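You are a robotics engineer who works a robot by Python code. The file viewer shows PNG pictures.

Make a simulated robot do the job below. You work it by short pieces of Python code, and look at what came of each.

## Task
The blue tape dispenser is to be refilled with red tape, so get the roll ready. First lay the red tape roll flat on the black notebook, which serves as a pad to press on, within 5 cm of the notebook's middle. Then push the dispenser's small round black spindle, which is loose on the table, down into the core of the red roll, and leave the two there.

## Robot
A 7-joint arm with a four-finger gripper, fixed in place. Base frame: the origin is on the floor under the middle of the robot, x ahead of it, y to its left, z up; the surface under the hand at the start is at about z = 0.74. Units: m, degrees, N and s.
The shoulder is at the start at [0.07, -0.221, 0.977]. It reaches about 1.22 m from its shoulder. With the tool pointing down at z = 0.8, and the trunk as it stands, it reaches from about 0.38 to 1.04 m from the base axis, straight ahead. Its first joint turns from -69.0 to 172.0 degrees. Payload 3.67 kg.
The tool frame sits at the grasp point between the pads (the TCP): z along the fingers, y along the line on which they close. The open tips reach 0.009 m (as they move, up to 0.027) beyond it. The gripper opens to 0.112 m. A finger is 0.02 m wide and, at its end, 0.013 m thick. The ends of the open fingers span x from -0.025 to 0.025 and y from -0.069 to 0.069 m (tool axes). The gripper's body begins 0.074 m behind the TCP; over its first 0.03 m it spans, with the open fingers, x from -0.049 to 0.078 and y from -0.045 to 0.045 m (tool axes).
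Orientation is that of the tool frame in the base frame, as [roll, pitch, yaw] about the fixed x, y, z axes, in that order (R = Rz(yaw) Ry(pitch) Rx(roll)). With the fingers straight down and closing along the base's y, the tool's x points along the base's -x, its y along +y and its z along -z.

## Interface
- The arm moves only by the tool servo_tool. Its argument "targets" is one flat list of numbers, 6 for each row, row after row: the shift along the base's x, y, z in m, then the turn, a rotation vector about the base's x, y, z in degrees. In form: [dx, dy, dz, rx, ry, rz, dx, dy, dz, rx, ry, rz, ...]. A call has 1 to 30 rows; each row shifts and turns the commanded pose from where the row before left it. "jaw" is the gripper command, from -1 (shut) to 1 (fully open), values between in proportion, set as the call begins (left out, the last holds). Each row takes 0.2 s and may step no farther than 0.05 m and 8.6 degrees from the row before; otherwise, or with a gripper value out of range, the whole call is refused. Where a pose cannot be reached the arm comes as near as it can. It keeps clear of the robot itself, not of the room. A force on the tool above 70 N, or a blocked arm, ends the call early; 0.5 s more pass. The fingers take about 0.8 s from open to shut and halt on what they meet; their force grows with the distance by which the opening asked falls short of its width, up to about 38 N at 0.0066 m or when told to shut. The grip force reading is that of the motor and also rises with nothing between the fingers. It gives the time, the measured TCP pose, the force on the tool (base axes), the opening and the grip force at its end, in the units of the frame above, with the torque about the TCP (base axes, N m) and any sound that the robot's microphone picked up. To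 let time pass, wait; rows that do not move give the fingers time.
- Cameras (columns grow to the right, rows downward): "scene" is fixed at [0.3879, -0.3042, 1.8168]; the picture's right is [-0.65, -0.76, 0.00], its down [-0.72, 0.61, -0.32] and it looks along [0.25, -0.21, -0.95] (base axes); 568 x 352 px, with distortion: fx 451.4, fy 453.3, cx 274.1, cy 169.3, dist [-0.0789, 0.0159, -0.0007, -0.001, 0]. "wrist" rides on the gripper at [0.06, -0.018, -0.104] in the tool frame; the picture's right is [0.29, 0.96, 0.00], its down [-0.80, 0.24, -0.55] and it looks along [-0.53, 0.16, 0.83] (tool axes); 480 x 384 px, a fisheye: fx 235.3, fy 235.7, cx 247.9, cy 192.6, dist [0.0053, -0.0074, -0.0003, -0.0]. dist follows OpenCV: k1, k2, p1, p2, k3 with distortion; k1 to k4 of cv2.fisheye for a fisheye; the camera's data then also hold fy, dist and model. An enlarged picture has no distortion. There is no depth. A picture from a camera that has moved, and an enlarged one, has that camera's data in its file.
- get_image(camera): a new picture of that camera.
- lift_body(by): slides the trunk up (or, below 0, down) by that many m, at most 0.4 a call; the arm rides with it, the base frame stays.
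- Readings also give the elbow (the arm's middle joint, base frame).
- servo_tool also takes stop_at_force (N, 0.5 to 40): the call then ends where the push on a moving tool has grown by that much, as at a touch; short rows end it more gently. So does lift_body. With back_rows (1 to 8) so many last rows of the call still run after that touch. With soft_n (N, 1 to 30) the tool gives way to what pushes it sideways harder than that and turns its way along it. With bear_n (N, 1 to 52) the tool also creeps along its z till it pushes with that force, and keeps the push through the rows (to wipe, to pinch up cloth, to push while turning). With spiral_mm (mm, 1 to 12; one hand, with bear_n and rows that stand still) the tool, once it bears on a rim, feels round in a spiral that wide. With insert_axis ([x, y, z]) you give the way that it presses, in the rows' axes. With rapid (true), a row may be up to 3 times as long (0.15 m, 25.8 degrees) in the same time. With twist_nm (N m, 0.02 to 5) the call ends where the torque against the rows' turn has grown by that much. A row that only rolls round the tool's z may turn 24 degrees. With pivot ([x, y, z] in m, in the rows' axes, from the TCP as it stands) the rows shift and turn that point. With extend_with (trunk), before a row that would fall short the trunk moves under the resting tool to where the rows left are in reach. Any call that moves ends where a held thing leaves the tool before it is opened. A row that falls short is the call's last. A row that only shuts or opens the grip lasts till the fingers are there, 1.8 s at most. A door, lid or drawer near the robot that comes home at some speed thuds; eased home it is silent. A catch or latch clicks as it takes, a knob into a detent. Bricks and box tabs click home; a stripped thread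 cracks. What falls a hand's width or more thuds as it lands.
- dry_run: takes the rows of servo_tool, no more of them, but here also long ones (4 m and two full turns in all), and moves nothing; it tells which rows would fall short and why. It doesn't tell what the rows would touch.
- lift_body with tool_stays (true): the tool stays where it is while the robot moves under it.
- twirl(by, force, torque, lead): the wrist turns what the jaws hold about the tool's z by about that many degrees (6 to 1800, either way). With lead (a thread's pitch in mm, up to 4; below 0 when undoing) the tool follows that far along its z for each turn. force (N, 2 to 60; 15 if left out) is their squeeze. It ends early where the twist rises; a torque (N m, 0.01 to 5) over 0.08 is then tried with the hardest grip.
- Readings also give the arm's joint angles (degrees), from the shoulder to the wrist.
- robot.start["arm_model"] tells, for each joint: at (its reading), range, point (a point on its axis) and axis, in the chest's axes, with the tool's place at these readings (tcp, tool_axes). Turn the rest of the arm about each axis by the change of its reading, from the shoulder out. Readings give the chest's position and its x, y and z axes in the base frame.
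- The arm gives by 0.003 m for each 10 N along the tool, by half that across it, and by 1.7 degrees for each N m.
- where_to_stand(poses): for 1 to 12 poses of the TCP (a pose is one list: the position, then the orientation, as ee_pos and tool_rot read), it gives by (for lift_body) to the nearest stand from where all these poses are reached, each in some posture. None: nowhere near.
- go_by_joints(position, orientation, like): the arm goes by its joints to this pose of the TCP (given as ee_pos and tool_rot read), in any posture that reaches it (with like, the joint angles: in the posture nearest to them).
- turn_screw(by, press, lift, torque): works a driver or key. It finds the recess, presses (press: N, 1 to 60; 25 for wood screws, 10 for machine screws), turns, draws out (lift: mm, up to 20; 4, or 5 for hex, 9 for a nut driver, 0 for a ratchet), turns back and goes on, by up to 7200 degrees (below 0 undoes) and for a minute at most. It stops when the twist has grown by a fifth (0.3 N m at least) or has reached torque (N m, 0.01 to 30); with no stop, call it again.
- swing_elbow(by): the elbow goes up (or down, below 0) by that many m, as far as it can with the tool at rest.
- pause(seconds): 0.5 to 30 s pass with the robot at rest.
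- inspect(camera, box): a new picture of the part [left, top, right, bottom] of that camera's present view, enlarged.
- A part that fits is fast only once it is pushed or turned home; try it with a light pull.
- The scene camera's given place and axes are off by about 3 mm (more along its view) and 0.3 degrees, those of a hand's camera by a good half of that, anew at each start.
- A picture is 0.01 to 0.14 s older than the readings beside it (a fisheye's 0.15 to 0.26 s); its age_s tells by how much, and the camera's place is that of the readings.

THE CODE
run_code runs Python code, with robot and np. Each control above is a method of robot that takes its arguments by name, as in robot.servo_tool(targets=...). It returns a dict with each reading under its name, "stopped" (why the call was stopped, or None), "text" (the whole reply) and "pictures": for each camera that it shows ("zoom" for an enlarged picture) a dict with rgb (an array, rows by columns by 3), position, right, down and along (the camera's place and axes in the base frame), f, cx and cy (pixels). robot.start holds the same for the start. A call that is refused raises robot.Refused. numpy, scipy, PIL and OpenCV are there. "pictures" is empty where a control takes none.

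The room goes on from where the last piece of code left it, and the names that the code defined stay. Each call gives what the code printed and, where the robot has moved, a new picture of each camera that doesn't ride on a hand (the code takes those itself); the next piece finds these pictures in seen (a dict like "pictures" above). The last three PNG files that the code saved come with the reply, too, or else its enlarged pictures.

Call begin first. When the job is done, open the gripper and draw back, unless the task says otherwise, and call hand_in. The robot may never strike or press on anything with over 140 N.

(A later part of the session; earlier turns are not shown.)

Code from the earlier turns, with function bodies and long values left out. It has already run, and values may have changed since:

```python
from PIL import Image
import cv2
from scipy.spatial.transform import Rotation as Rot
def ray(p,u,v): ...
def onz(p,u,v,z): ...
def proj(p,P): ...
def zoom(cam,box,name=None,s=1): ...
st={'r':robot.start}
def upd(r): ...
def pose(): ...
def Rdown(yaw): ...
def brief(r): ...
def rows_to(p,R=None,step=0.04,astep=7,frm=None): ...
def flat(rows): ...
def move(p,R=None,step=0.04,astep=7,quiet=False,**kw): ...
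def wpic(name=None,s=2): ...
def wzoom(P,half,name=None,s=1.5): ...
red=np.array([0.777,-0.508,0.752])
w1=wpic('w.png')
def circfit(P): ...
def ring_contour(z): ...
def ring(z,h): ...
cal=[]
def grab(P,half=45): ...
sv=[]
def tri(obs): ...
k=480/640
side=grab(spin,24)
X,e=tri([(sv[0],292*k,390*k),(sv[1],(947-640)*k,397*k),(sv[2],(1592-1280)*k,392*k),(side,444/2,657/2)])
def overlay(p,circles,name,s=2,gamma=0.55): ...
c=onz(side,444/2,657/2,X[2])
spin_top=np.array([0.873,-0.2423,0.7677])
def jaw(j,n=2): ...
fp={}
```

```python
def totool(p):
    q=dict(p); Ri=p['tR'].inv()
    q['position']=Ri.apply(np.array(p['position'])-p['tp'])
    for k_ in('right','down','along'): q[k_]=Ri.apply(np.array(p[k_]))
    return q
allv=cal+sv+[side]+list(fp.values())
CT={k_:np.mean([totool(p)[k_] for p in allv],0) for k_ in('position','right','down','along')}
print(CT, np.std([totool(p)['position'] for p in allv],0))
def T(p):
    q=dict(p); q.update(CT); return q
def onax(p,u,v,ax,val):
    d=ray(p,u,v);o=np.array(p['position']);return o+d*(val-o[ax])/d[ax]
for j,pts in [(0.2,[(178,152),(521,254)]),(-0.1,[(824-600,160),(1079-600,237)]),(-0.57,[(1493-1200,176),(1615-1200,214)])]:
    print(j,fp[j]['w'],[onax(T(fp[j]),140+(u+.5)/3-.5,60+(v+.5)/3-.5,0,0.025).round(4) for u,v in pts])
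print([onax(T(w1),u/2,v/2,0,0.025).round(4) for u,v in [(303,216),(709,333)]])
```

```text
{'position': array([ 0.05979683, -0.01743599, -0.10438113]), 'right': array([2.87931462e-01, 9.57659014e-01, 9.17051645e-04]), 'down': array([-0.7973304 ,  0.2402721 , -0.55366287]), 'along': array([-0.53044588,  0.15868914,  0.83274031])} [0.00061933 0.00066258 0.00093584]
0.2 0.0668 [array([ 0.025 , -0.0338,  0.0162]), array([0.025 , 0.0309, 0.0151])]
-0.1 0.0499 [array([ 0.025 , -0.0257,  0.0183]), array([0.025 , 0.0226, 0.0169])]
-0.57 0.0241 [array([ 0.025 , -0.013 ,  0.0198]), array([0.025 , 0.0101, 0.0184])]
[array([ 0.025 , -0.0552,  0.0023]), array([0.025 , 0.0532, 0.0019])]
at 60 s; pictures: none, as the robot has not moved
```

```python
CT['position']=np.array([0.06,-0.0177,-0.1042])
def rel(d,rv=(0,0,0),n=1,still=0,**kw):
    d=np.array(d,float)/n; rv=np.array(rv,float)/n
    return upd(robot.servo_tool(targets=flat([list(d)+list(rv)]*n+[[0]*6]*still),**kw))
def avgpose(n=4):
    P=[];Rs=[]
    for i in range(n):
        rel([0,0,0]); p,R=pose(); P.append(p);Rs.append(R)
    return np.mean(P,0),Rot.concatenate(Rs).mean(),np.std(P,0)
jaw(0.25,4)
p,R,s=avgpose();print(p,R.as_euler('xyz',degrees=True),s)
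rel(np.array([0.7768,-0.5095,0.795])-p,(Rdown(-60)*R.inv()).as_rotvec(degrees=True),n=3)
p,R,s=avgpose();print(p,R.as_euler('xyz',degrees=True),s)
z=grab(red,50)
def ring_tool(z,zt):
    c=ring_contour(z); q=T(z)
    return circfit(np.array([onz(q,u,v,zt) for u,v in c[::3]]))
print(ring_tool(z,p[2]-0.754))
wpic('w.png')
```

```text
[ 0.776925 -0.5107    0.8506  ] [-179.9   -0.2  120.3] [4.33012702e-05 0.00000000e+00 0.00000000e+00]
[ 0.77835  -0.509275  0.7945  ] [-1.79900000e+02 -1.27222187e-14  1.19700000e+02] [5.00000000e-05 4.33012702e-05 0.00000000e+00]
(array([ 0.00067085, -0.00161284]), np.float64(0.013876726220462083), np.float64(0.0009982588647754192))
at 65 s; pictures: scene, w.png
```

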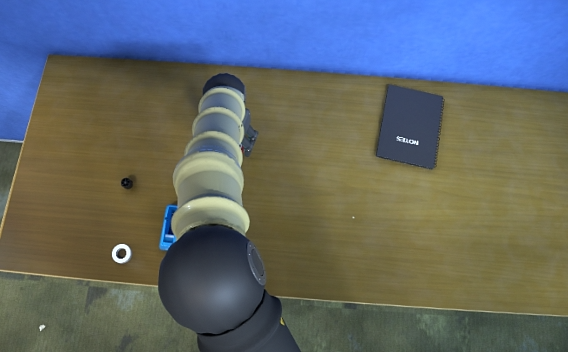

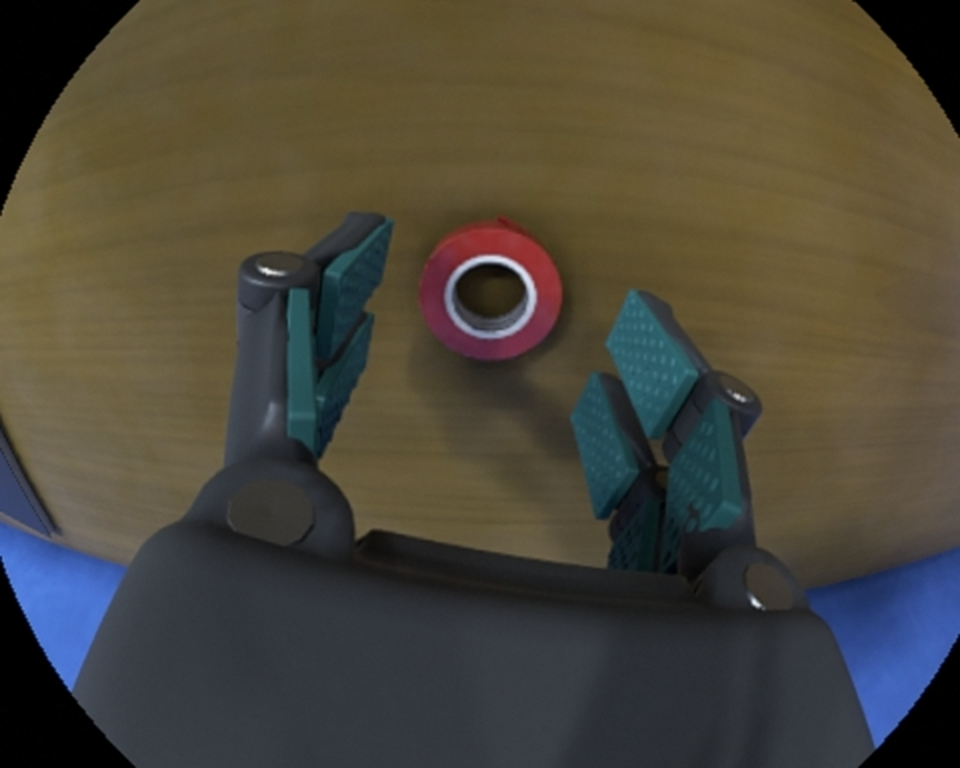

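```python
def ring_contour(z):
    rgb=cv2.GaussianBlur(z['rgb'],(3,3),0).astype(float)
    m=((rgb[...,0]>1.55*rgb[...,1])&(rgb[...,0]>45)).astype(np.uint8)
    m=cv2.morphologyEx(m,cv2.MORPH_OPEN,np.ones((5,5),np.uint8))
    cs,h=cv2.findContours(m,cv2.RETR_CCOMP,cv2.CHAIN_APPROX_NONE)
    holes=[c for c,hh in zip(cs,h[0]) if hh[3]>=0]
    return max(holes,key=cv2.contourArea)[:,0,:].astype(float)
print(ring_tool(z,p[2]-0.754), ring(z,0.754))
r=rel([0,0,-0.02],n=2); brief(r)
r=rel([0,0,-0.016],n=16,stop_at_force=3); brief(r); print(r['text'])
r=upd(robot.pause(seconds=0.5)); brief(r)
```

```text
(array([ 0.00032009, -0.00173587]), np.float64(0.015290984452420255), np.float64(5.535361380462988e-05)) (array([ 0.77603522, -0.50966823]), np.float64(0.01541349226303773), np.float64(5.641657789185223e-05))
{'stopped': None, 'clock': 65.8, 'ee_pos': [0.7777, -0.5082, 0.7761], 'tool_rot': [-179.9, 0.0, 119.7], 'wrist_force': [-0.7, -0.2, -0.9], 'ft_torque': [-0.01, -0.02, -0.04], 'grip_width': 0.0701, 'grip_force': 0.0, 'joint angles': [132.2, 5.4, -26.9, 89.4, 22.2, -46.9, 22.4]}
{'stopped': "stopped in row 14: the force on the tool changed by as much as was asked; the commanded pose now lies on the row's line, as far along as the tool got", 'clock': 69.2, 'ee_pos': [0.7784, -0.5098, 0.7627], 'tool_rot': [179.9, 0.2, 119.7], 'wrist_force': [0.3, 0.6, 0.6], 'ft_torque': [0.05, -0.01, 0.0], 'grip_width': 0.0701, 'grip_force': 0.2, 'joint angles': [131.3, 5.9, -26.5, 89.2, 22.3, -46.0, 22.2]}
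clock: 69.2
ee_pos: [0.7784, -0.5098, 0.7627]
tool_rot: [179.9, 0.2, 119.7]
wrist_force: [0.3, 0.6, 0.6]
ft_torque: [0.05, -0.01, 0.0]
grip_width: 0.0701
grip_force: 0.2
joint angles: [131.3, 5.9, -26.5, 89.2, 22.3, -46.0, 22.2]
elbow: [0.4785, -0.2939, 1.2942]
joints allow a turn about the tool's z of: [180.0, -250.0]
trunk travel left (down, up): [-0.426, 0.414]
chest position: [-0.0005, -0.0002, 0.978]
chest axes: [[1.0, 0.0, -0.0001], [0.0, 1.0, 0.0004], [0.0001, -0.0004, 1.0]]
stopped in row 14: the force on the tool changed by as much as was asked; the commanded pose now lies on the row's line, as far along as the tool got
{'stopped': None, 'clock': 69.7, 'ee_pos': [0.7784, -0.5098, 0.7627], 'tool_rot': [179.9, 0.2, 119.7], 'wrist_force': [0.3, 0.5, 1.3], 'ft_torque': [0.05, -0.05, 0.02], 'grip_width': 0.0701, 'grip_force': 0.3, 'joint angles': [131.3, 5.9, -26.5, 89.2, 22.3, -46.0, 22.2]}
at 70 s; pictures: scene
```

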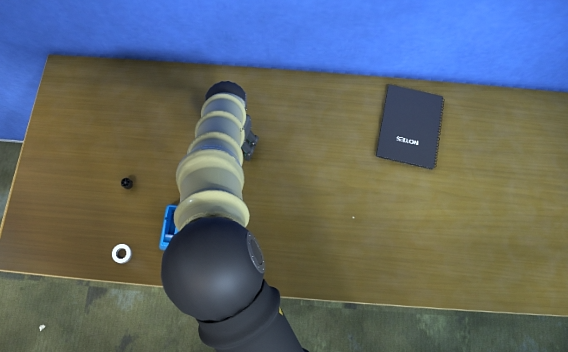

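```python
def jw(w): return 2*w/0.1118-1
r=rel([0,0,0.0045],n=1,still=1); brief(r)
r=jaw(jw(0.056),3); brief(r)
r=jaw(jw(0.046),5); brief(r)
zg=grab(red,55); print(ring_tool(zg,pose()[0][2]-0.7535))
zgrasp=pose()[0][2]
r=rel([0,0,0.03],n=3,still=2); brief(r)
z2=grab(red+[0,0,0.03],55); print(ring_tool(z2,zgrasp-0.7535))
Image.fromarray(np.hstack([zg['rgb'],z2['rgb']])).save('z1.png'); wpic('w.png')
```

```text
{'stopped': None, 'clock': 70.4, 'ee_pos': [0.7775, -0.511, 0.7685], 'tool_rot': [180.0, 0.2, 119.7], 'wrist_force': [-0.6, 0.1, -0.7], 'ft_torque': [-0.03, 0.05, 0.01], 'grip_width': 0.0701, 'grip_force': 0.1, 'joint angles': [131.6, 5.8, -26.7, 89.3, 22.2, -46.3, 22.3]}
{'stopped': None, 'clock': 71.4, 'ee_pos': [0.7785, -0.5098, 0.7669], 'tool_rot': [-179.8, 0.2, 119.6], 'wrist_force': [0.0, -0.4, -0.5], 'ft_torque': [0.0, -0.03, 0.0], 'grip_width': 0.0561, 'grip_force': 0.0, 'joint angles': [131.6, 5.7, -26.6, 89.2, 22.2, -46.3, 22.3]}
{'stopped': None, 'clock': 72.8, 'ee_pos': [0.7781, -0.5099, 0.7674], 'tool_rot': [-179.8, 0.2, 119.6], 'wrist_force': [-0.3, -0.6, 2.0], 'ft_torque': [0.01, 0.01, 0.02], 'grip_width': 0.0477, 'grip_force': 4.4, 'joint angles': [131.7, 5.7, -26.7, 89.3, 22.2, -46.4, 22.3]}
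(array([ 0.00038623, -0.00090975]), np.float64(0.015269114357186836), np.float64(5.7537425503934734e-05))
{'stopped': None, 'clock': 74.4, 'ee_pos': [0.7768, -0.5091, 0.7979], 'tool_rot': [-179.9, 0.1, 119.7], 'wrist_force': [0.1, -0.5, -0.5], 'ft_torque': [0.01, 0.02, 0.04], 'grip_width': 0.0477, 'grip_force': 4.9, 'joint angles': [133.7, 5.2, -27.4, 89.2, 21.5, -48.6, 22.7]}
(array([ 0.00038809, -0.00093399]), np.float64(0.015275943290587393), np.float64(6.247734399102161e-05))
at 75 s; pictures: scene, z1.png, w.png
```

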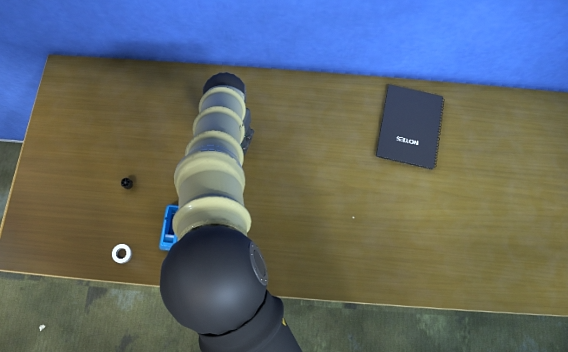

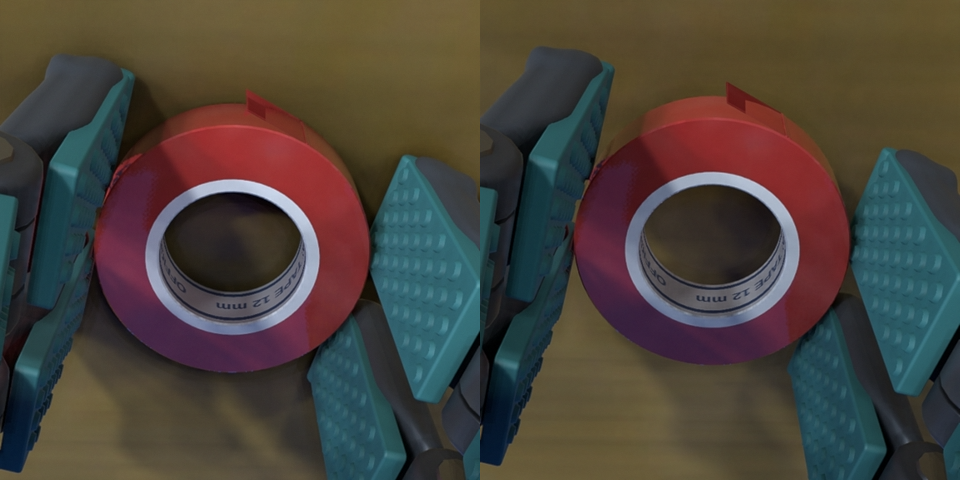

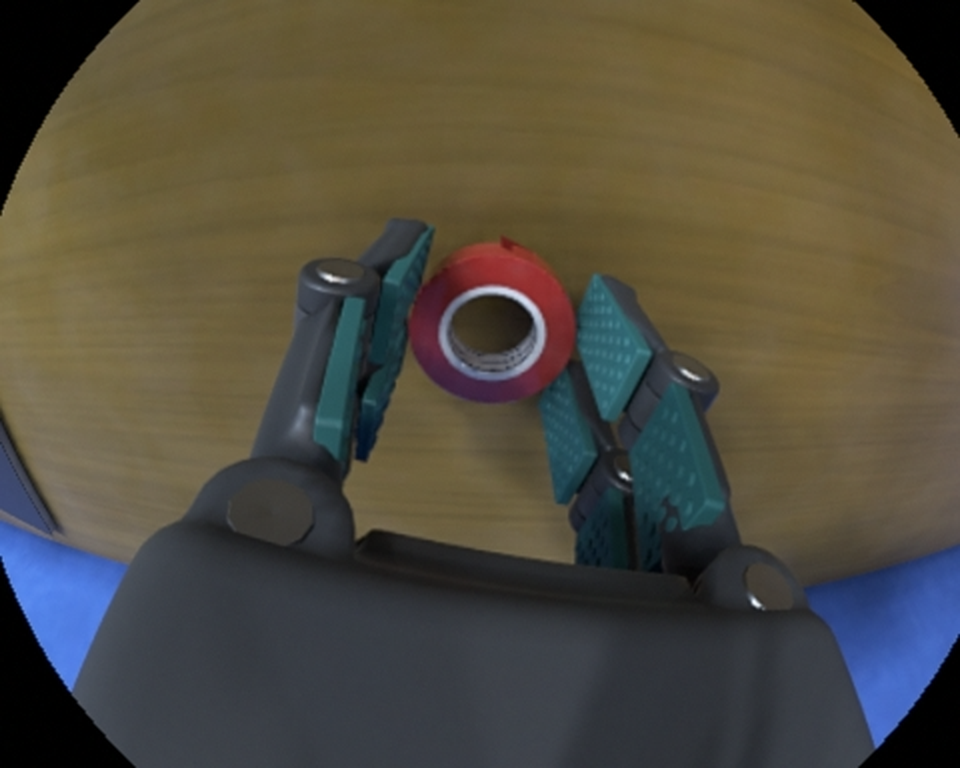

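```python
r=jaw(jw(0.0428),6); brief(r)
nbz=zoom('scene',[350,70,470,180])
cs=[(212,46),(390,84),(358,313),(173,273)]
C=np.array([onz(nbz,u,v,0.75) for u,v in cs]); print(C, C.mean(0))
nb=C.mean(0)
move([0.777,-0.51,0.86],quiet=True)
print(robot.dry_run(targets=flat(rows_to([nb[0],nb[1],0.86],Rdown(-60))))['text'])
r=move([nb[0],nb[1],0.86],Rdown(-60),step=0.03)
upd(robot.pause(seconds=0.5)); wn=wpic('w.png')
```

```text
{'stopped': None, 'clock': 76.5, 'ee_pos': [0.7755, -0.5075, 0.7996], 'tool_rot': [-179.9, 0.0, 119.7], 'wrist_force': [-0.3, -0.6, -0.3], 'ft_torque': [0.03, 0.04, -0.01], 'grip_width': 0.0477, 'grip_force': 20.7, 'joint angles': [133.8, 5.1, -27.4, 89.3, 21.5, -48.6, 22.7]}
[[ 0.65150198 -0.93412805  0.75      ]
 [ 0.52852649 -1.02231496  0.75      ]
 [ 0.40625623 -0.85120321  0.75      ]
 [ 0.52608725 -0.76330035  0.75      ]] [ 0.52809299 -0.89273664  0.75      ]
every row is in reach
{'stopped': None, 'clock': 81.8, 'ee_pos': [0.5289, -0.8921, 0.8629], 'tool_rot': [179.9, -0.2, 120.2], 'wrist_force': [-0.6, 0.5, -0.2], 'ft_torque': [0.03, 0.0, 0.01], 'grip_width': 0.0477, 'grip_force': 21.1, 'joint angles': [147.2, 32.7, -49.5, 79.2, 8.0, -56.6, -1.2]}
at 82 s; pictures: scene, w.png
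```

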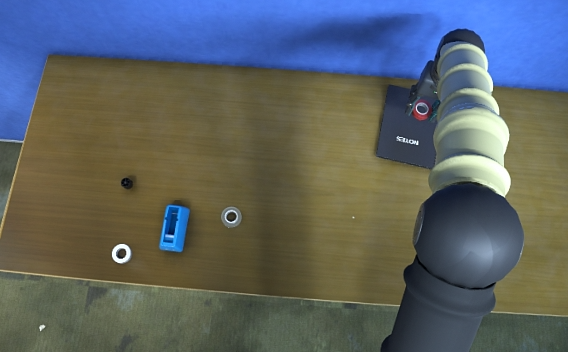

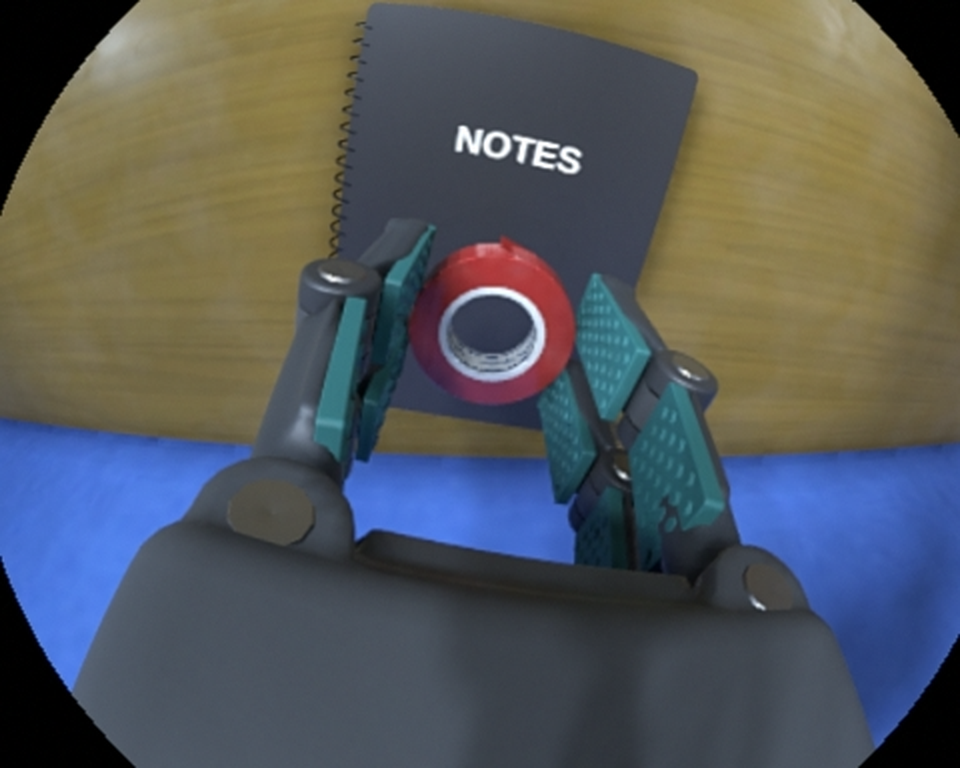

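```python
print([onz(wn,u/2,v/2,0.751).round(4) for u,v in [(372,2),(699,70)]])
r=rel([0,0,-0.06],n=3,still=1); brief(r)
r=rel([0,0,-0.04],n=30,stop_at_force=3); brief(r)
r=upd(robot.pause(seconds=0.5)); brief(r)
z=grab(pose()[0]-[0,0,0.014],55); Image.fromarray(z['rgb']).resize((800,800)).save('z1.png')
print(ring_tool(z,zgrasp-0.7535))
```

```text
[array([ 0.4051, -0.8502,  0.751 ]), array([ 0.5248, -0.7622,  0.751 ])]
{'stopped': None, 'clock': 84.3, 'ee_pos': [0.5273, -0.8936, 0.7996], 'tool_rot': [179.9, 0.0, 120.1], 'wrist_force': [0.2, 0.5, -0.6], 'ft_torque': [0.0, 0.0, 0.01], 'grip_width': 0.0477, 'grip_force': 19.9, 'joint angles': [144.1, 35.5, -47.2, 80.4, 8.4, -51.2, -1.6]}
{'stopped': "stopped in row 18: the force on the tool changed by as much as was asked; the commanded pose now lies on the row's line, as far along as the tool got", 'clock': 88.5, 'ee_pos': [0.5273, -0.8923, 0.7818], 'tool_rot': [179.9, 0.1, 120.1], 'wrist_force': [0.3, 0.8, -0.8], 'ft_torque': [0.01, 0.01, -0.01], 'grip_width': 0.0477, 'grip_force': 20.8, 'joint angles': [142.8, 36.3, -46.2, 80.5, 8.5, -49.7, -1.6]}
{'stopped': None, 'clock': 89.0, 'ee_pos': [0.5285, -0.8914, 0.7825], 'tool_rot': [179.9, 0.1, 120.1], 'wrist_force': [0.5, -0.5, 0.8], 'ft_torque': [-0.02, 0.01, 0.0], 'grip_width': 0.0477, 'grip_force': 20.4, 'joint angles': [142.8, 36.3, -46.2, 80.4, 8.5, -49.8, -1.6]}
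(array([ 0.00019575, -0.00096471]), np.float64(0.015249156849378425), np.float64(5.0446318472287324e-05))
at 90 s; pictures: scene, z1.png
```

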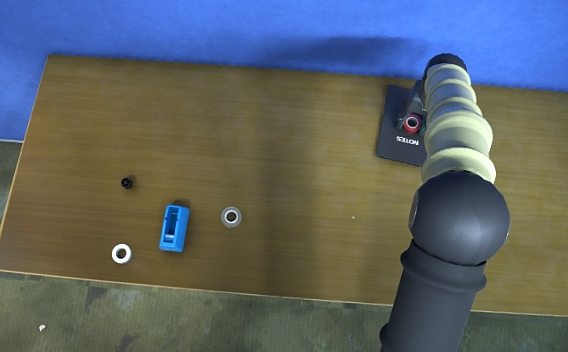

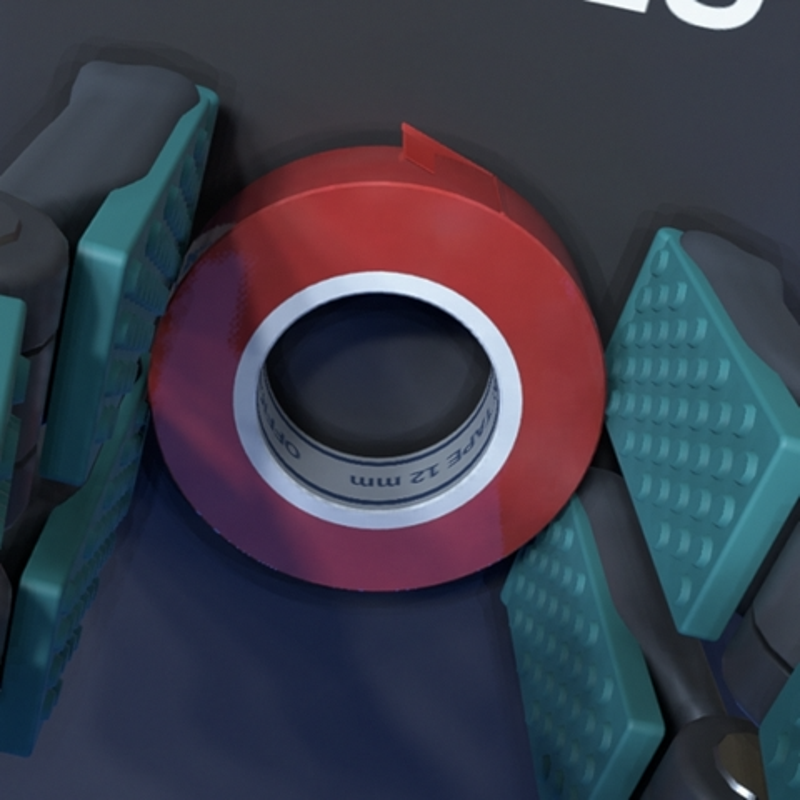

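```python
r=rel([0,0,-0.0006],n=1,still=4); brief(r)
if r['wrist_force'][2]>1.2:
    zplace=pose()[0][2]
    r=jaw(jw(0.056),4); brief(r)
    r=jaw(jw(0.075),3); brief(r)
    r=rel([0,0,0.04],n=3,still=1); brief(r)
    rollp=np.array([0.5278,-0.8925,0.768])
    z=grab(rollp,50); print(ring(z,0.768)); wpic('w.png')
```

```text
{'stopped': None, 'clock': 90.6, 'ee_pos': [0.5285, -0.8914, 0.7825], 'tool_rot': [179.9, 0.1, 120.1], 'wrist_force': [0.0, 0.0, 0.4], 'ft_torque': [-0.03, -0.01, 0.01], 'grip_width': 0.0477, 'grip_force': 20.3, 'joint angles': [142.8, 36.3, -46.2, 80.4, 8.5, -49.8, -1.6]}
at 91 s; pictures: scene
```

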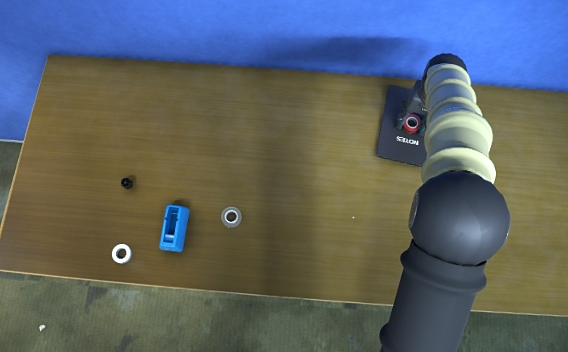

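```python
for i in range(5):
    r=rel([0,0,-0.0006],n=1,still=4); print(r['ee_pos'],r['wrist_force'])
    if r['wrist_force'][2]>2: break
```

```text
[0.5282, -0.8913, 0.7825] [0.9, 0.4, 2.6]
at 92 s; pictures: scene
```

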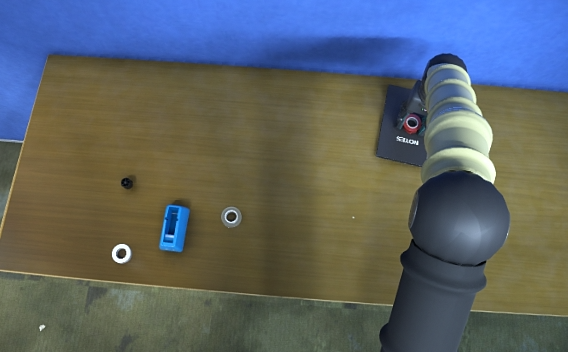

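```python
zplace=0.782
r=jaw(jw(0.056),4); brief(r)
r=jaw(jw(0.075),3); brief(r)
r=rel([0,0,0.04],n=3,still=1); brief(r)
rollp=np.array([0.5278,-0.8925,0.768])
z=grab(rollp,50); print(ring(z,0.768), ring_tool(z,pose()[0][2]-0.768)); wpic('w.png')
```

```text
{'stopped': None, 'clock': 92.9, 'ee_pos': [0.5276, -0.8926, 0.7815], 'tool_rot': [179.9, 0.0, 120.1], 'wrist_force': [-0.3, 0.6, 0.5], 'ft_torque': [-0.03, 0.02, 0.03], 'grip_width': 0.0553, 'grip_force': 0.0, 'joint angles': [142.8, 36.4, -46.2, 80.5, 8.5, -49.8, -1.6]}
{'stopped': None, 'clock': 93.9, 'ee_pos': [0.528, -0.8927, 0.7815], 'tool_rot': [179.9, 0.0, 120.1], 'wrist_force': [0.4, 1.0, -0.6], 'ft_torque': [-0.01, -0.04, 0.0], 'grip_width': 0.0743, 'grip_force': 0.0, 'joint angles': [142.7, 36.4, -46.2, 80.4, 8.5, -49.9, -1.6]}
{'stopped': None, 'clock': 95.9, 'ee_pos': [0.5267, -0.8927, 0.8226], 'tool_rot': [179.9, 0.0, 120.1], 'wrist_force': [0.4, -0.5, -0.1], 'ft_torque': [0.01, -0.02, -0.01], 'grip_width': 0.0746, 'grip_force': 0.1, 'joint angles': [145.3, 34.5, -47.9, 80.0, 8.2, -53.0, -1.4]}
(array([ 0.52729708, -0.8934089 ]), np.float64(0.015470850499745689), np.float64(6.18020183977973e-05)) (array([-0.0003907, -0.0006651]), np.float64(0.015387353252402257), np.float64(6.292332776956364e-05))
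at 96 s; pictures: scene, w.png
```

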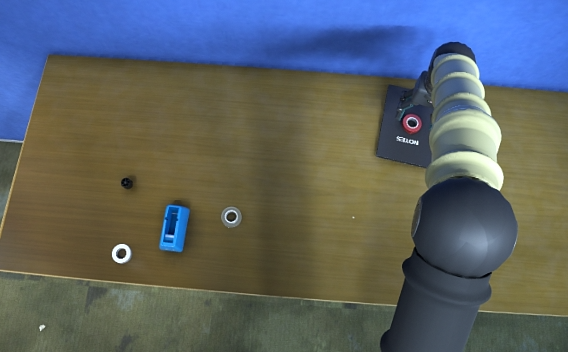

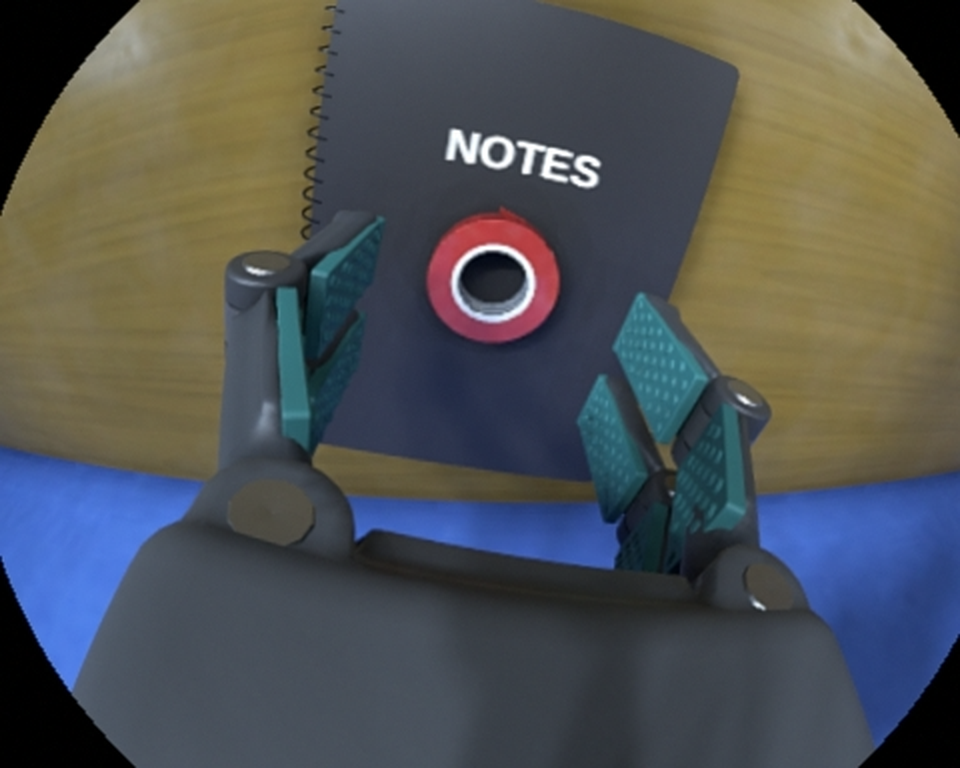

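```python
c=onz(sv[1],(947-640)*k,397*k,0.7677)
for u,v in [(1032,250),(817,314),(866,545),(1073,483)]:
    P=onz(sv[1],(u-640)*k,v*k,0.7667)-c; print(np.degrees(np.arctan2(P[1],P[0])).round(1),np.linalg.norm(P[:2]).round(4))
move([0.5275,-0.893,0.88],quiet=True)
move([0.76,-0.55,0.88],Rdown(-45),quiet=True)
r=move([0.873,-0.2423,0.88],Rdown(-45))
```

```text
164.7 0.0118
-102.3 0.0119
-12.9 0.0128
75.6 0.0125
{'stopped': None, 'clock': 103.6, 'ee_pos': [0.8733, -0.2415, 0.8794], 'tool_rot': [180.0, 0.0, 135.4], 'wrist_force': [-1.0, 0.6, 1.3], 'ft_torque': [0.0, 0.04, 0.02], 'grip_width': 0.0745, 'grip_force': 0.1, 'joint angles': [135.4, -10.4, -15.8, 80.3, 21.6, -59.0, 28.9]}
at 104 s; pictures: scene
```

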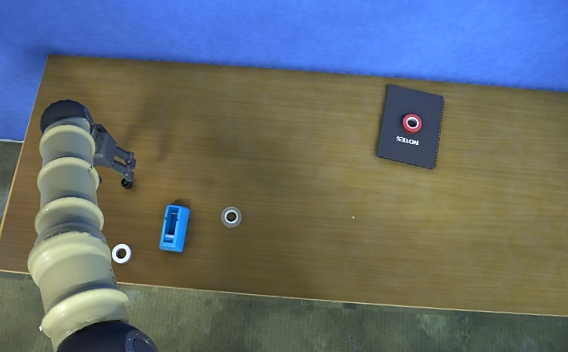

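```python
r=move([0.873,-0.2423,0.812],Rdown(-59),jaw=jw(0.045))
z=grab(spin_top,30); brief(st['r'])
zt=pose()[0][2]-0.7677
overlay(T(z),[([0.0003,-0.0009,zt],0.0115,(255,0,0)),([0.0003,-0.0009,zt-0.004],0.0025,(255,255,0))],'z1.png')
wpic('w.png')
```

```text
{'stopped': None, 'clock': 105.1, 'ee_pos': [0.8729, -0.2431, 0.8117], 'tool_rot': [-179.9, -0.2, 120.7], 'wrist_force': [-0.1, 0.8, 0.2], 'ft_torque': [-0.02, 0.02, 0.01], 'grip_width': 0.0446, 'grip_force': 0.0, 'joint angles': [130.6, -12.3, -18.3, 81.7, 27.1, -54.9, 39.6]}
{'stopped': None, 'clock': 105.6, 'ee_pos': [0.8729, -0.2433, 0.8116], 'tool_rot': [-179.8, -0.2, 120.7], 'wrist_force': [-0.3, -0.4, 0.3], 'ft_torque': [-0.02, 0.01, -0.01], 'grip_width': 0.0446, 'grip_force': 0.1, 'joint angles': [130.6, -12.3, -18.3, 81.7, 27.1, -54.9, 39.6]}
at 106 s; pictures: scene, z1.png, w.png
```

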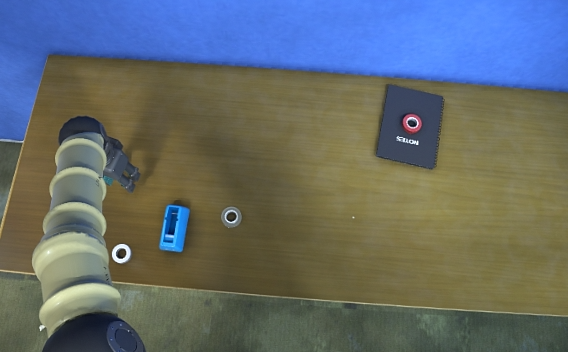

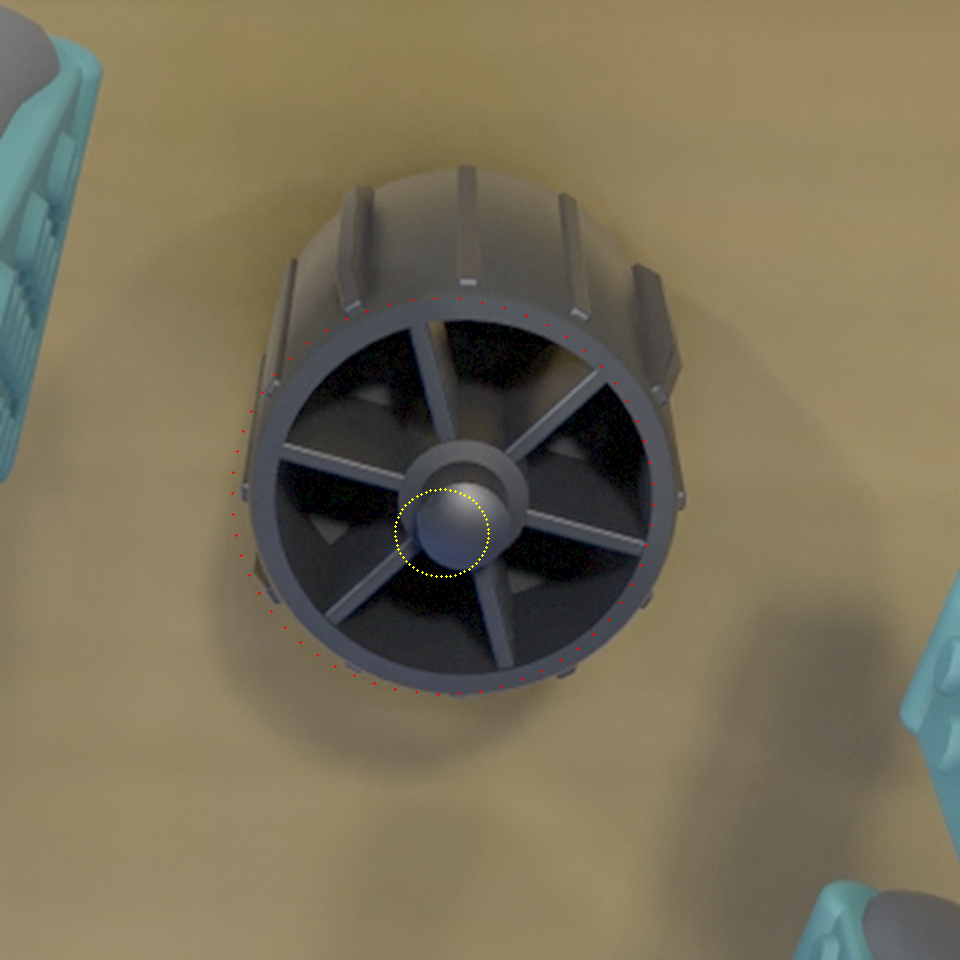

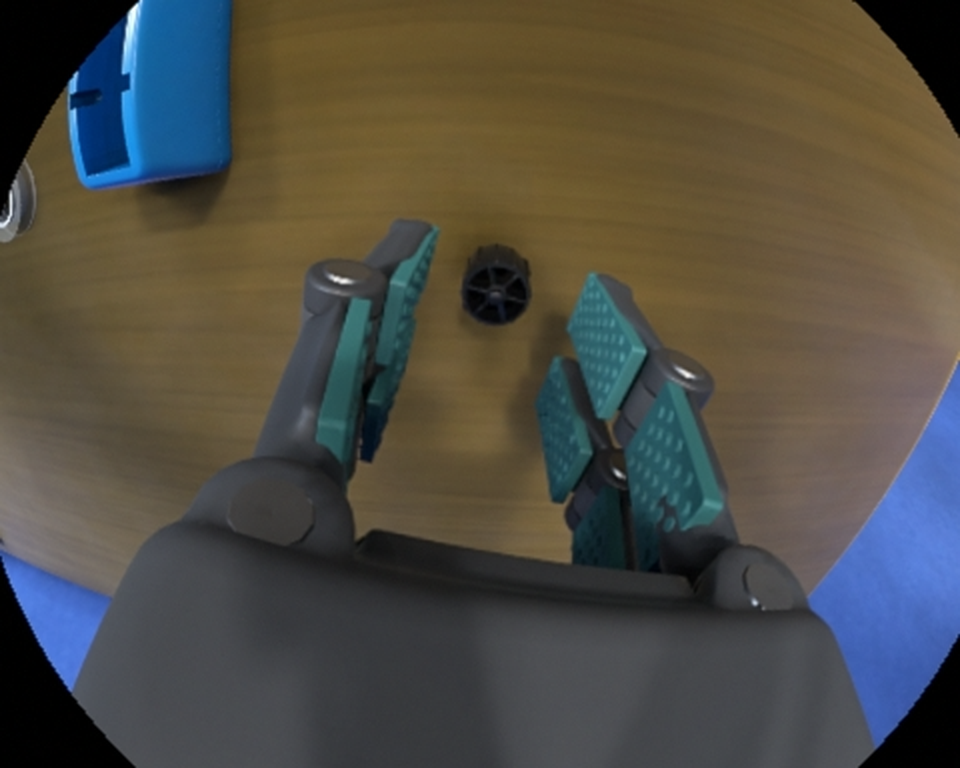

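```python
def pix(z,u,v,zt,s=2): return onz(T(z),(u+.5)/s-.5,(v+.5)/s-.5,zt)
c=pix(z,463,494,zt); print(c)
G=np.array([0.0003,-0.0009,0])
def toolshift(dx,dy): 
    d=pose()[1].apply([dx,dy,0]); d[2]=0; return d
d=toolshift(*(c-G)[:2]); print(d)
r=rel(d+[0,0,0.781-0.8117],n=4,still=2); brief(r)
z=grab(spin_top,30); brief(st['r'])
zt=pose()[0][2]-0.7677
overlay(T(z),[([0.0003,-0.0009,zt],0.0115,(255,0,0)),([0.0003,-0.0009,zt-0.004],0.0025,(255,255,0))],'z1.png')
wpic('w.png')
```

```text
[1.15219279e-03 6.20047445e-05 4.39000000e-02]
[0.00039209 0.00122391 0.        ]
{'stopped': None, 'clock': 106.9, 'ee_pos': [0.8726, -0.2429, 0.7806], 'tool_rot': [-179.8, -0.2, 120.7], 'wrist_force': [0.2, -0.4, -0.1], 'ft_torque': [0.0, 0.01, -0.01], 'grip_width': 0.0446, 'grip_force': 0.0, 'joint angles': [128.6, -12.0, -17.8, 81.8, 27.4, -52.6, 39.5]}
{'stopped': None, 'clock': 107.4, 'ee_pos': [0.8728, -0.2429, 0.7805], 'tool_rot': [-179.9, -0.2, 120.7], 'wrist_force': [0.0, -0.6, -1.2], 'ft_torque': [-0.02, -0.02, 0.0], 'grip_width': 0.0446, 'grip_force': 0.1, 'joint angles': [128.6, -12.0, -17.8, 81.8, 27.4, -52.6, 39.5]}
at 107 s; pictures: scene, z1.png, w.png
```

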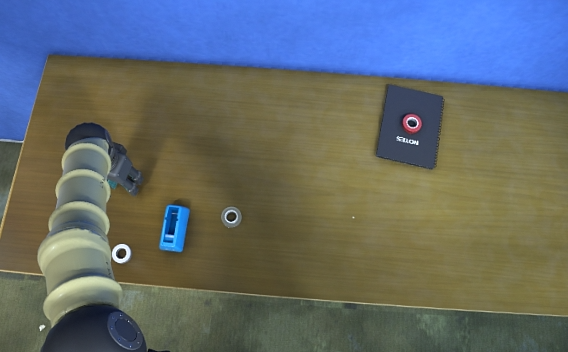

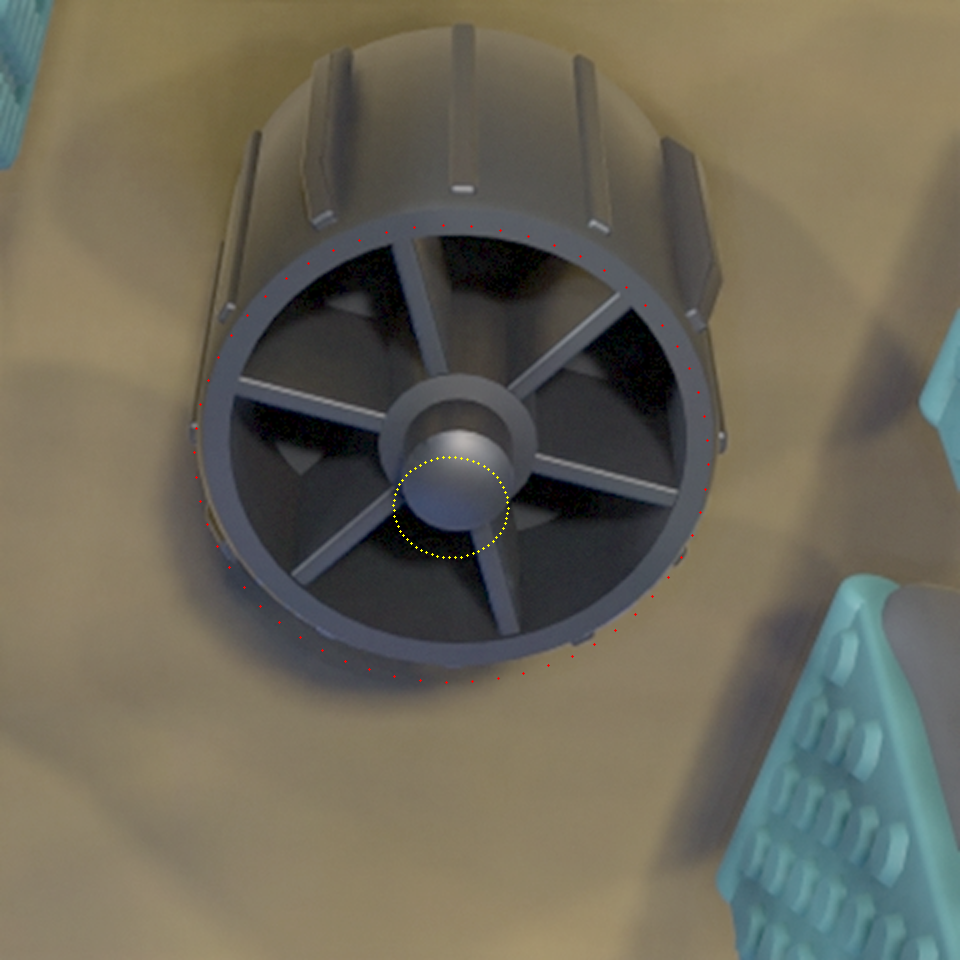

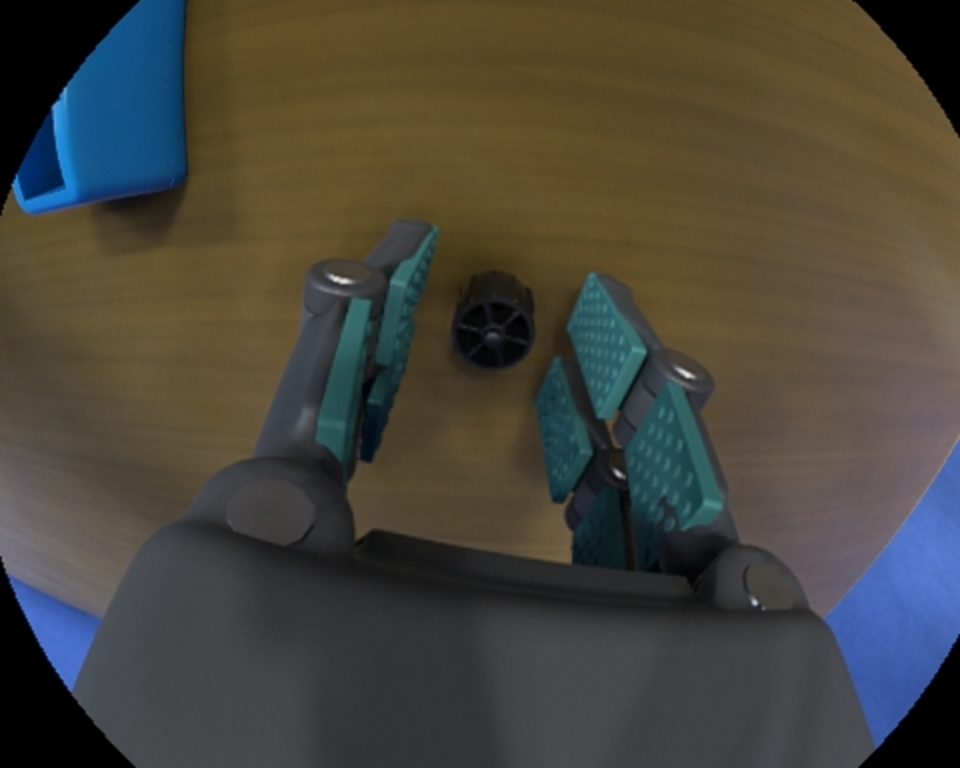

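```python
c=pix(z,459,440,zt); print(c)
print(pix(z,922,408,0.0235),pix(z,848,580,0.0235))
d=toolshift(*(c-G)[:2]); print(d)
r=rel(d+[0,0,0.0008],n=1,still=3,jaw=jw(0.031)); brief(r)
z=grab(spin_top,40); brief(st['r'])
zt=zt+0.0008
overlay(T(z),[([0.0003,-0.0009,zt],0.0115,(255,0,0)),([0.0003,-0.0009,zt-0.004],0.0025,(255,255,0))],'z1.png')
```

```text
[ 0.00156077 -0.00088906  0.0128    ]
[0.00433436 0.0215904  0.0235    ] [-0.00569787  0.02157941  0.0235    ]
[-0.00063427  0.00108965  0.        ]
{'stopped': None, 'clock': 108.3, 'ee_pos': [0.8712, -0.2437, 0.782], 'tool_rot': [-179.8, -0.3, 120.7], 'wrist_force': [-0.5, 0.2, -0.4], 'ft_torque': [0.04, -0.01, 0.01], 'grip_width': 0.0302, 'grip_force': 0.1, 'joint angles': [128.8, -12.1, -17.8, 82.0, 27.4, -52.6, 39.5]}
{'stopped': None, 'clock': 108.8, 'ee_pos': [0.8713, -0.2437, 0.782], 'tool_rot': [-179.8, -0.3, 120.7], 'wrist_force': [-0.5, 0.1, 0.1], 'ft_torque': [0.02, 0.0, 0.0], 'grip_width': 0.0302, 'grip_force': 0.1, 'joint angles': [128.8, -12.1, -17.8, 82.0, 27.4, -52.6, 39.5]}
at 109 s; pictures: scene, z1.png
```

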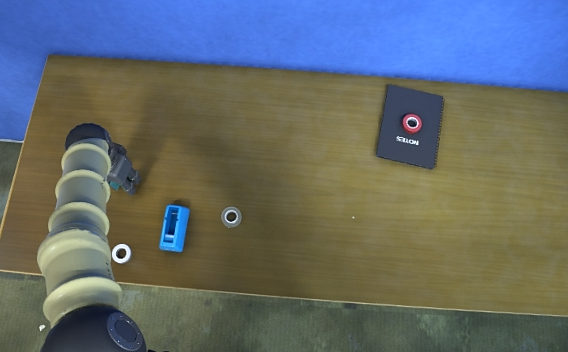

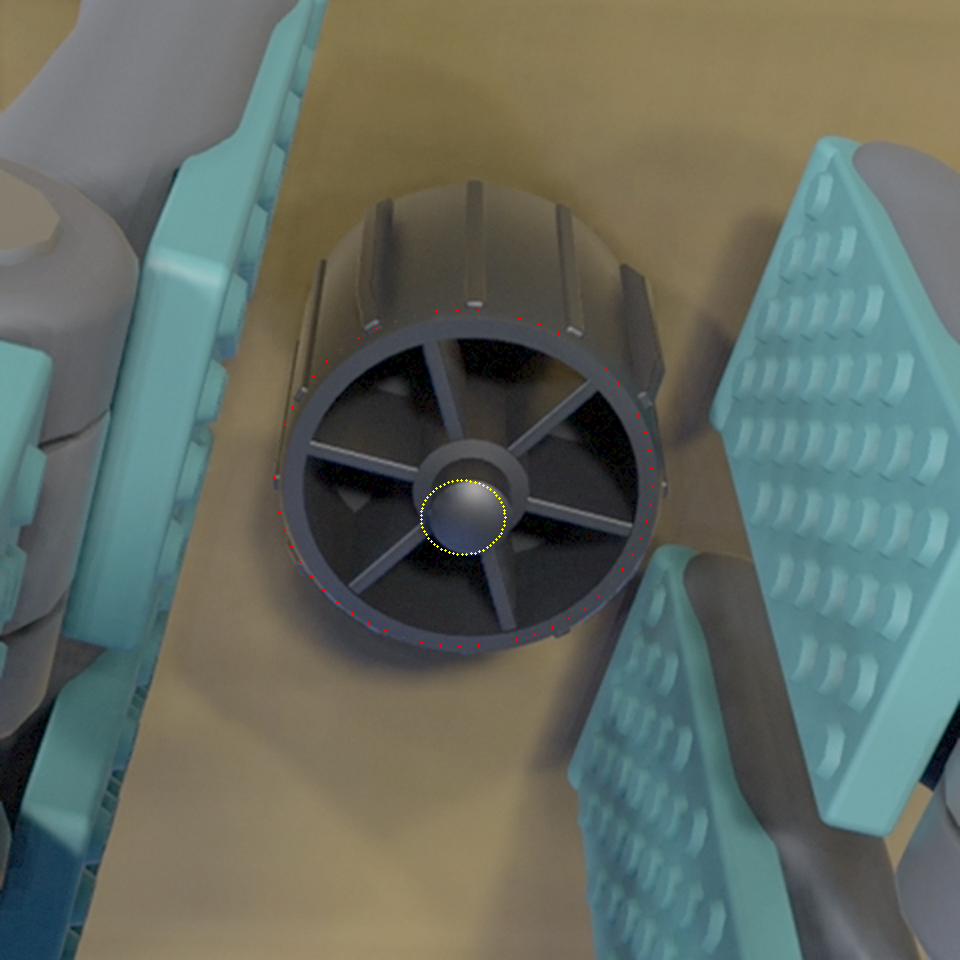

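```python
ims=[]
for w_ in (0.026,0.022,0.018,0.013):
    r=jaw(jw(w_),4); print(w_,r['grip_width'],r['grip_force'],r['wrist_force'])
    z=grab(spin_top,40)
    ims.append(overlay(T(z),[([0.0003,-0.0009,zt],0.0115,(255,0,0)),([0.0003,-0.0009,zt-0.004],0.0025,(255,255,0))],None,s=1))
Image.fromarray(np.vstack([np.hstack(ims[:2]),np.hstack(ims[2:])])).save('z1.png')
```

```text
0.026 0.0258 0.0 [-0.6, -0.4, 0.0]
0.022 0.0222 2.9 [-0.6, -0.4, -0.1]
0.018 0.0222 19.5 [0.2, -0.1, 0.0]
0.013 0.0222 36.6 [-0.4, 0.1, 1.0]
at 115 s; pictures: scene, z1.png
```

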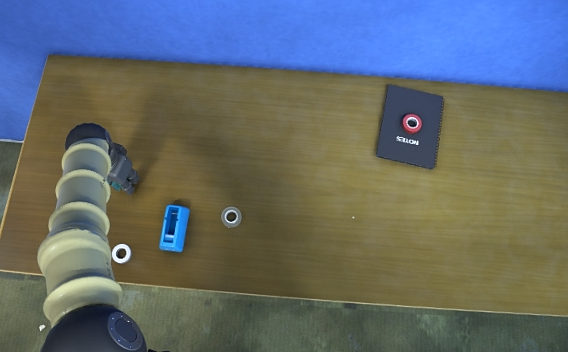

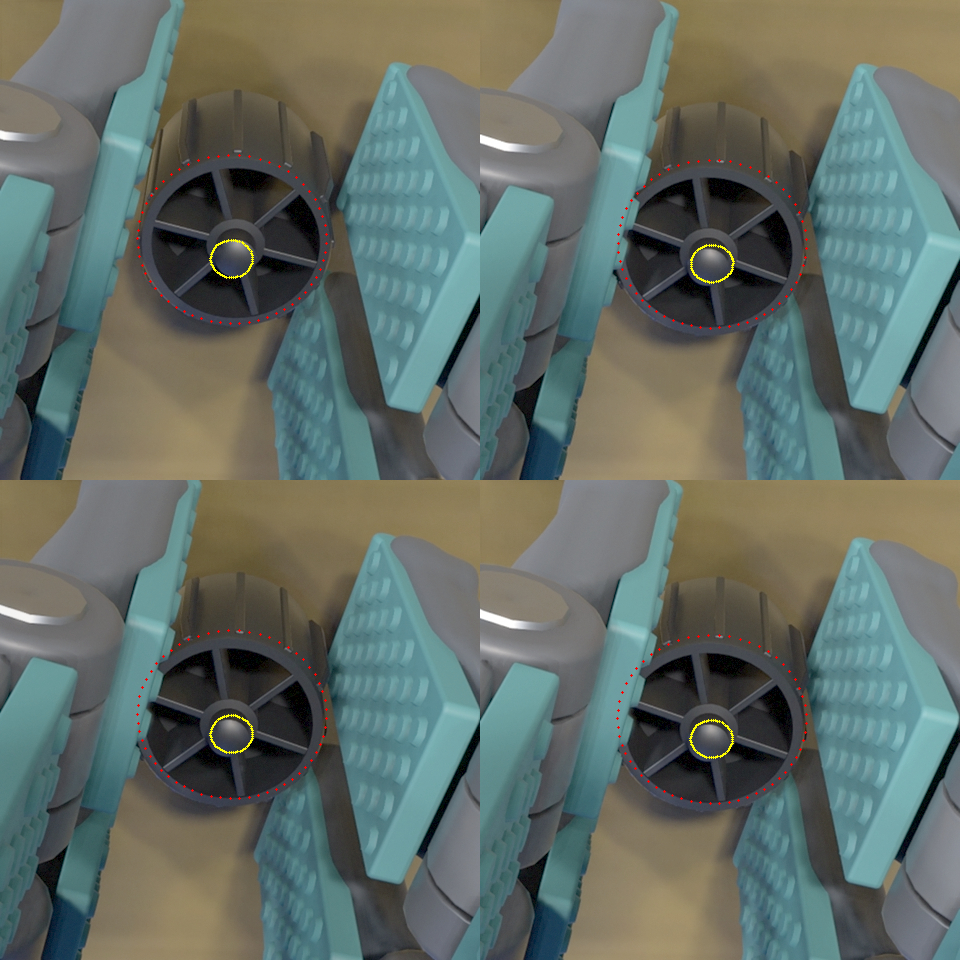

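```python
zsg=0.7817
r=rel([0,0,0.02],n=4); r=rel([0,0,0.08],n=3,still=1); brief(r)
z=grab(pose()[0]-[0,0,0.018],33); zh=z
cT=np.array([-0.0005,-0.0013,0])
overlay(T(z),[(cT+[0,0,zt],0.0115,(255,0,0)),(cT+[0,0,zt-0.004],0.0025,(255,255,0)),(cT+[0,0,zt+0.0215],0.0115,(0,255,0))],'z1.png'); print(zt)
```

```text
{'stopped': None, 'clock': 117.8, 'ee_pos': [0.8717, -0.2427, 0.8823], 'tool_rot': [-179.8, -0.3, 120.7], 'wrist_force': [1.0, 0.2, 0.4], 'ft_torque': [-0.02, 0.0, 0.0], 'grip_width': 0.0222, 'grip_force': 36.1, 'joint angles': [134.5, -12.8, -19.6, 80.1, 26.5, -60.8, 40.1]}
0.013599999999999923
at 118 s; pictures: scene, z1.png
```

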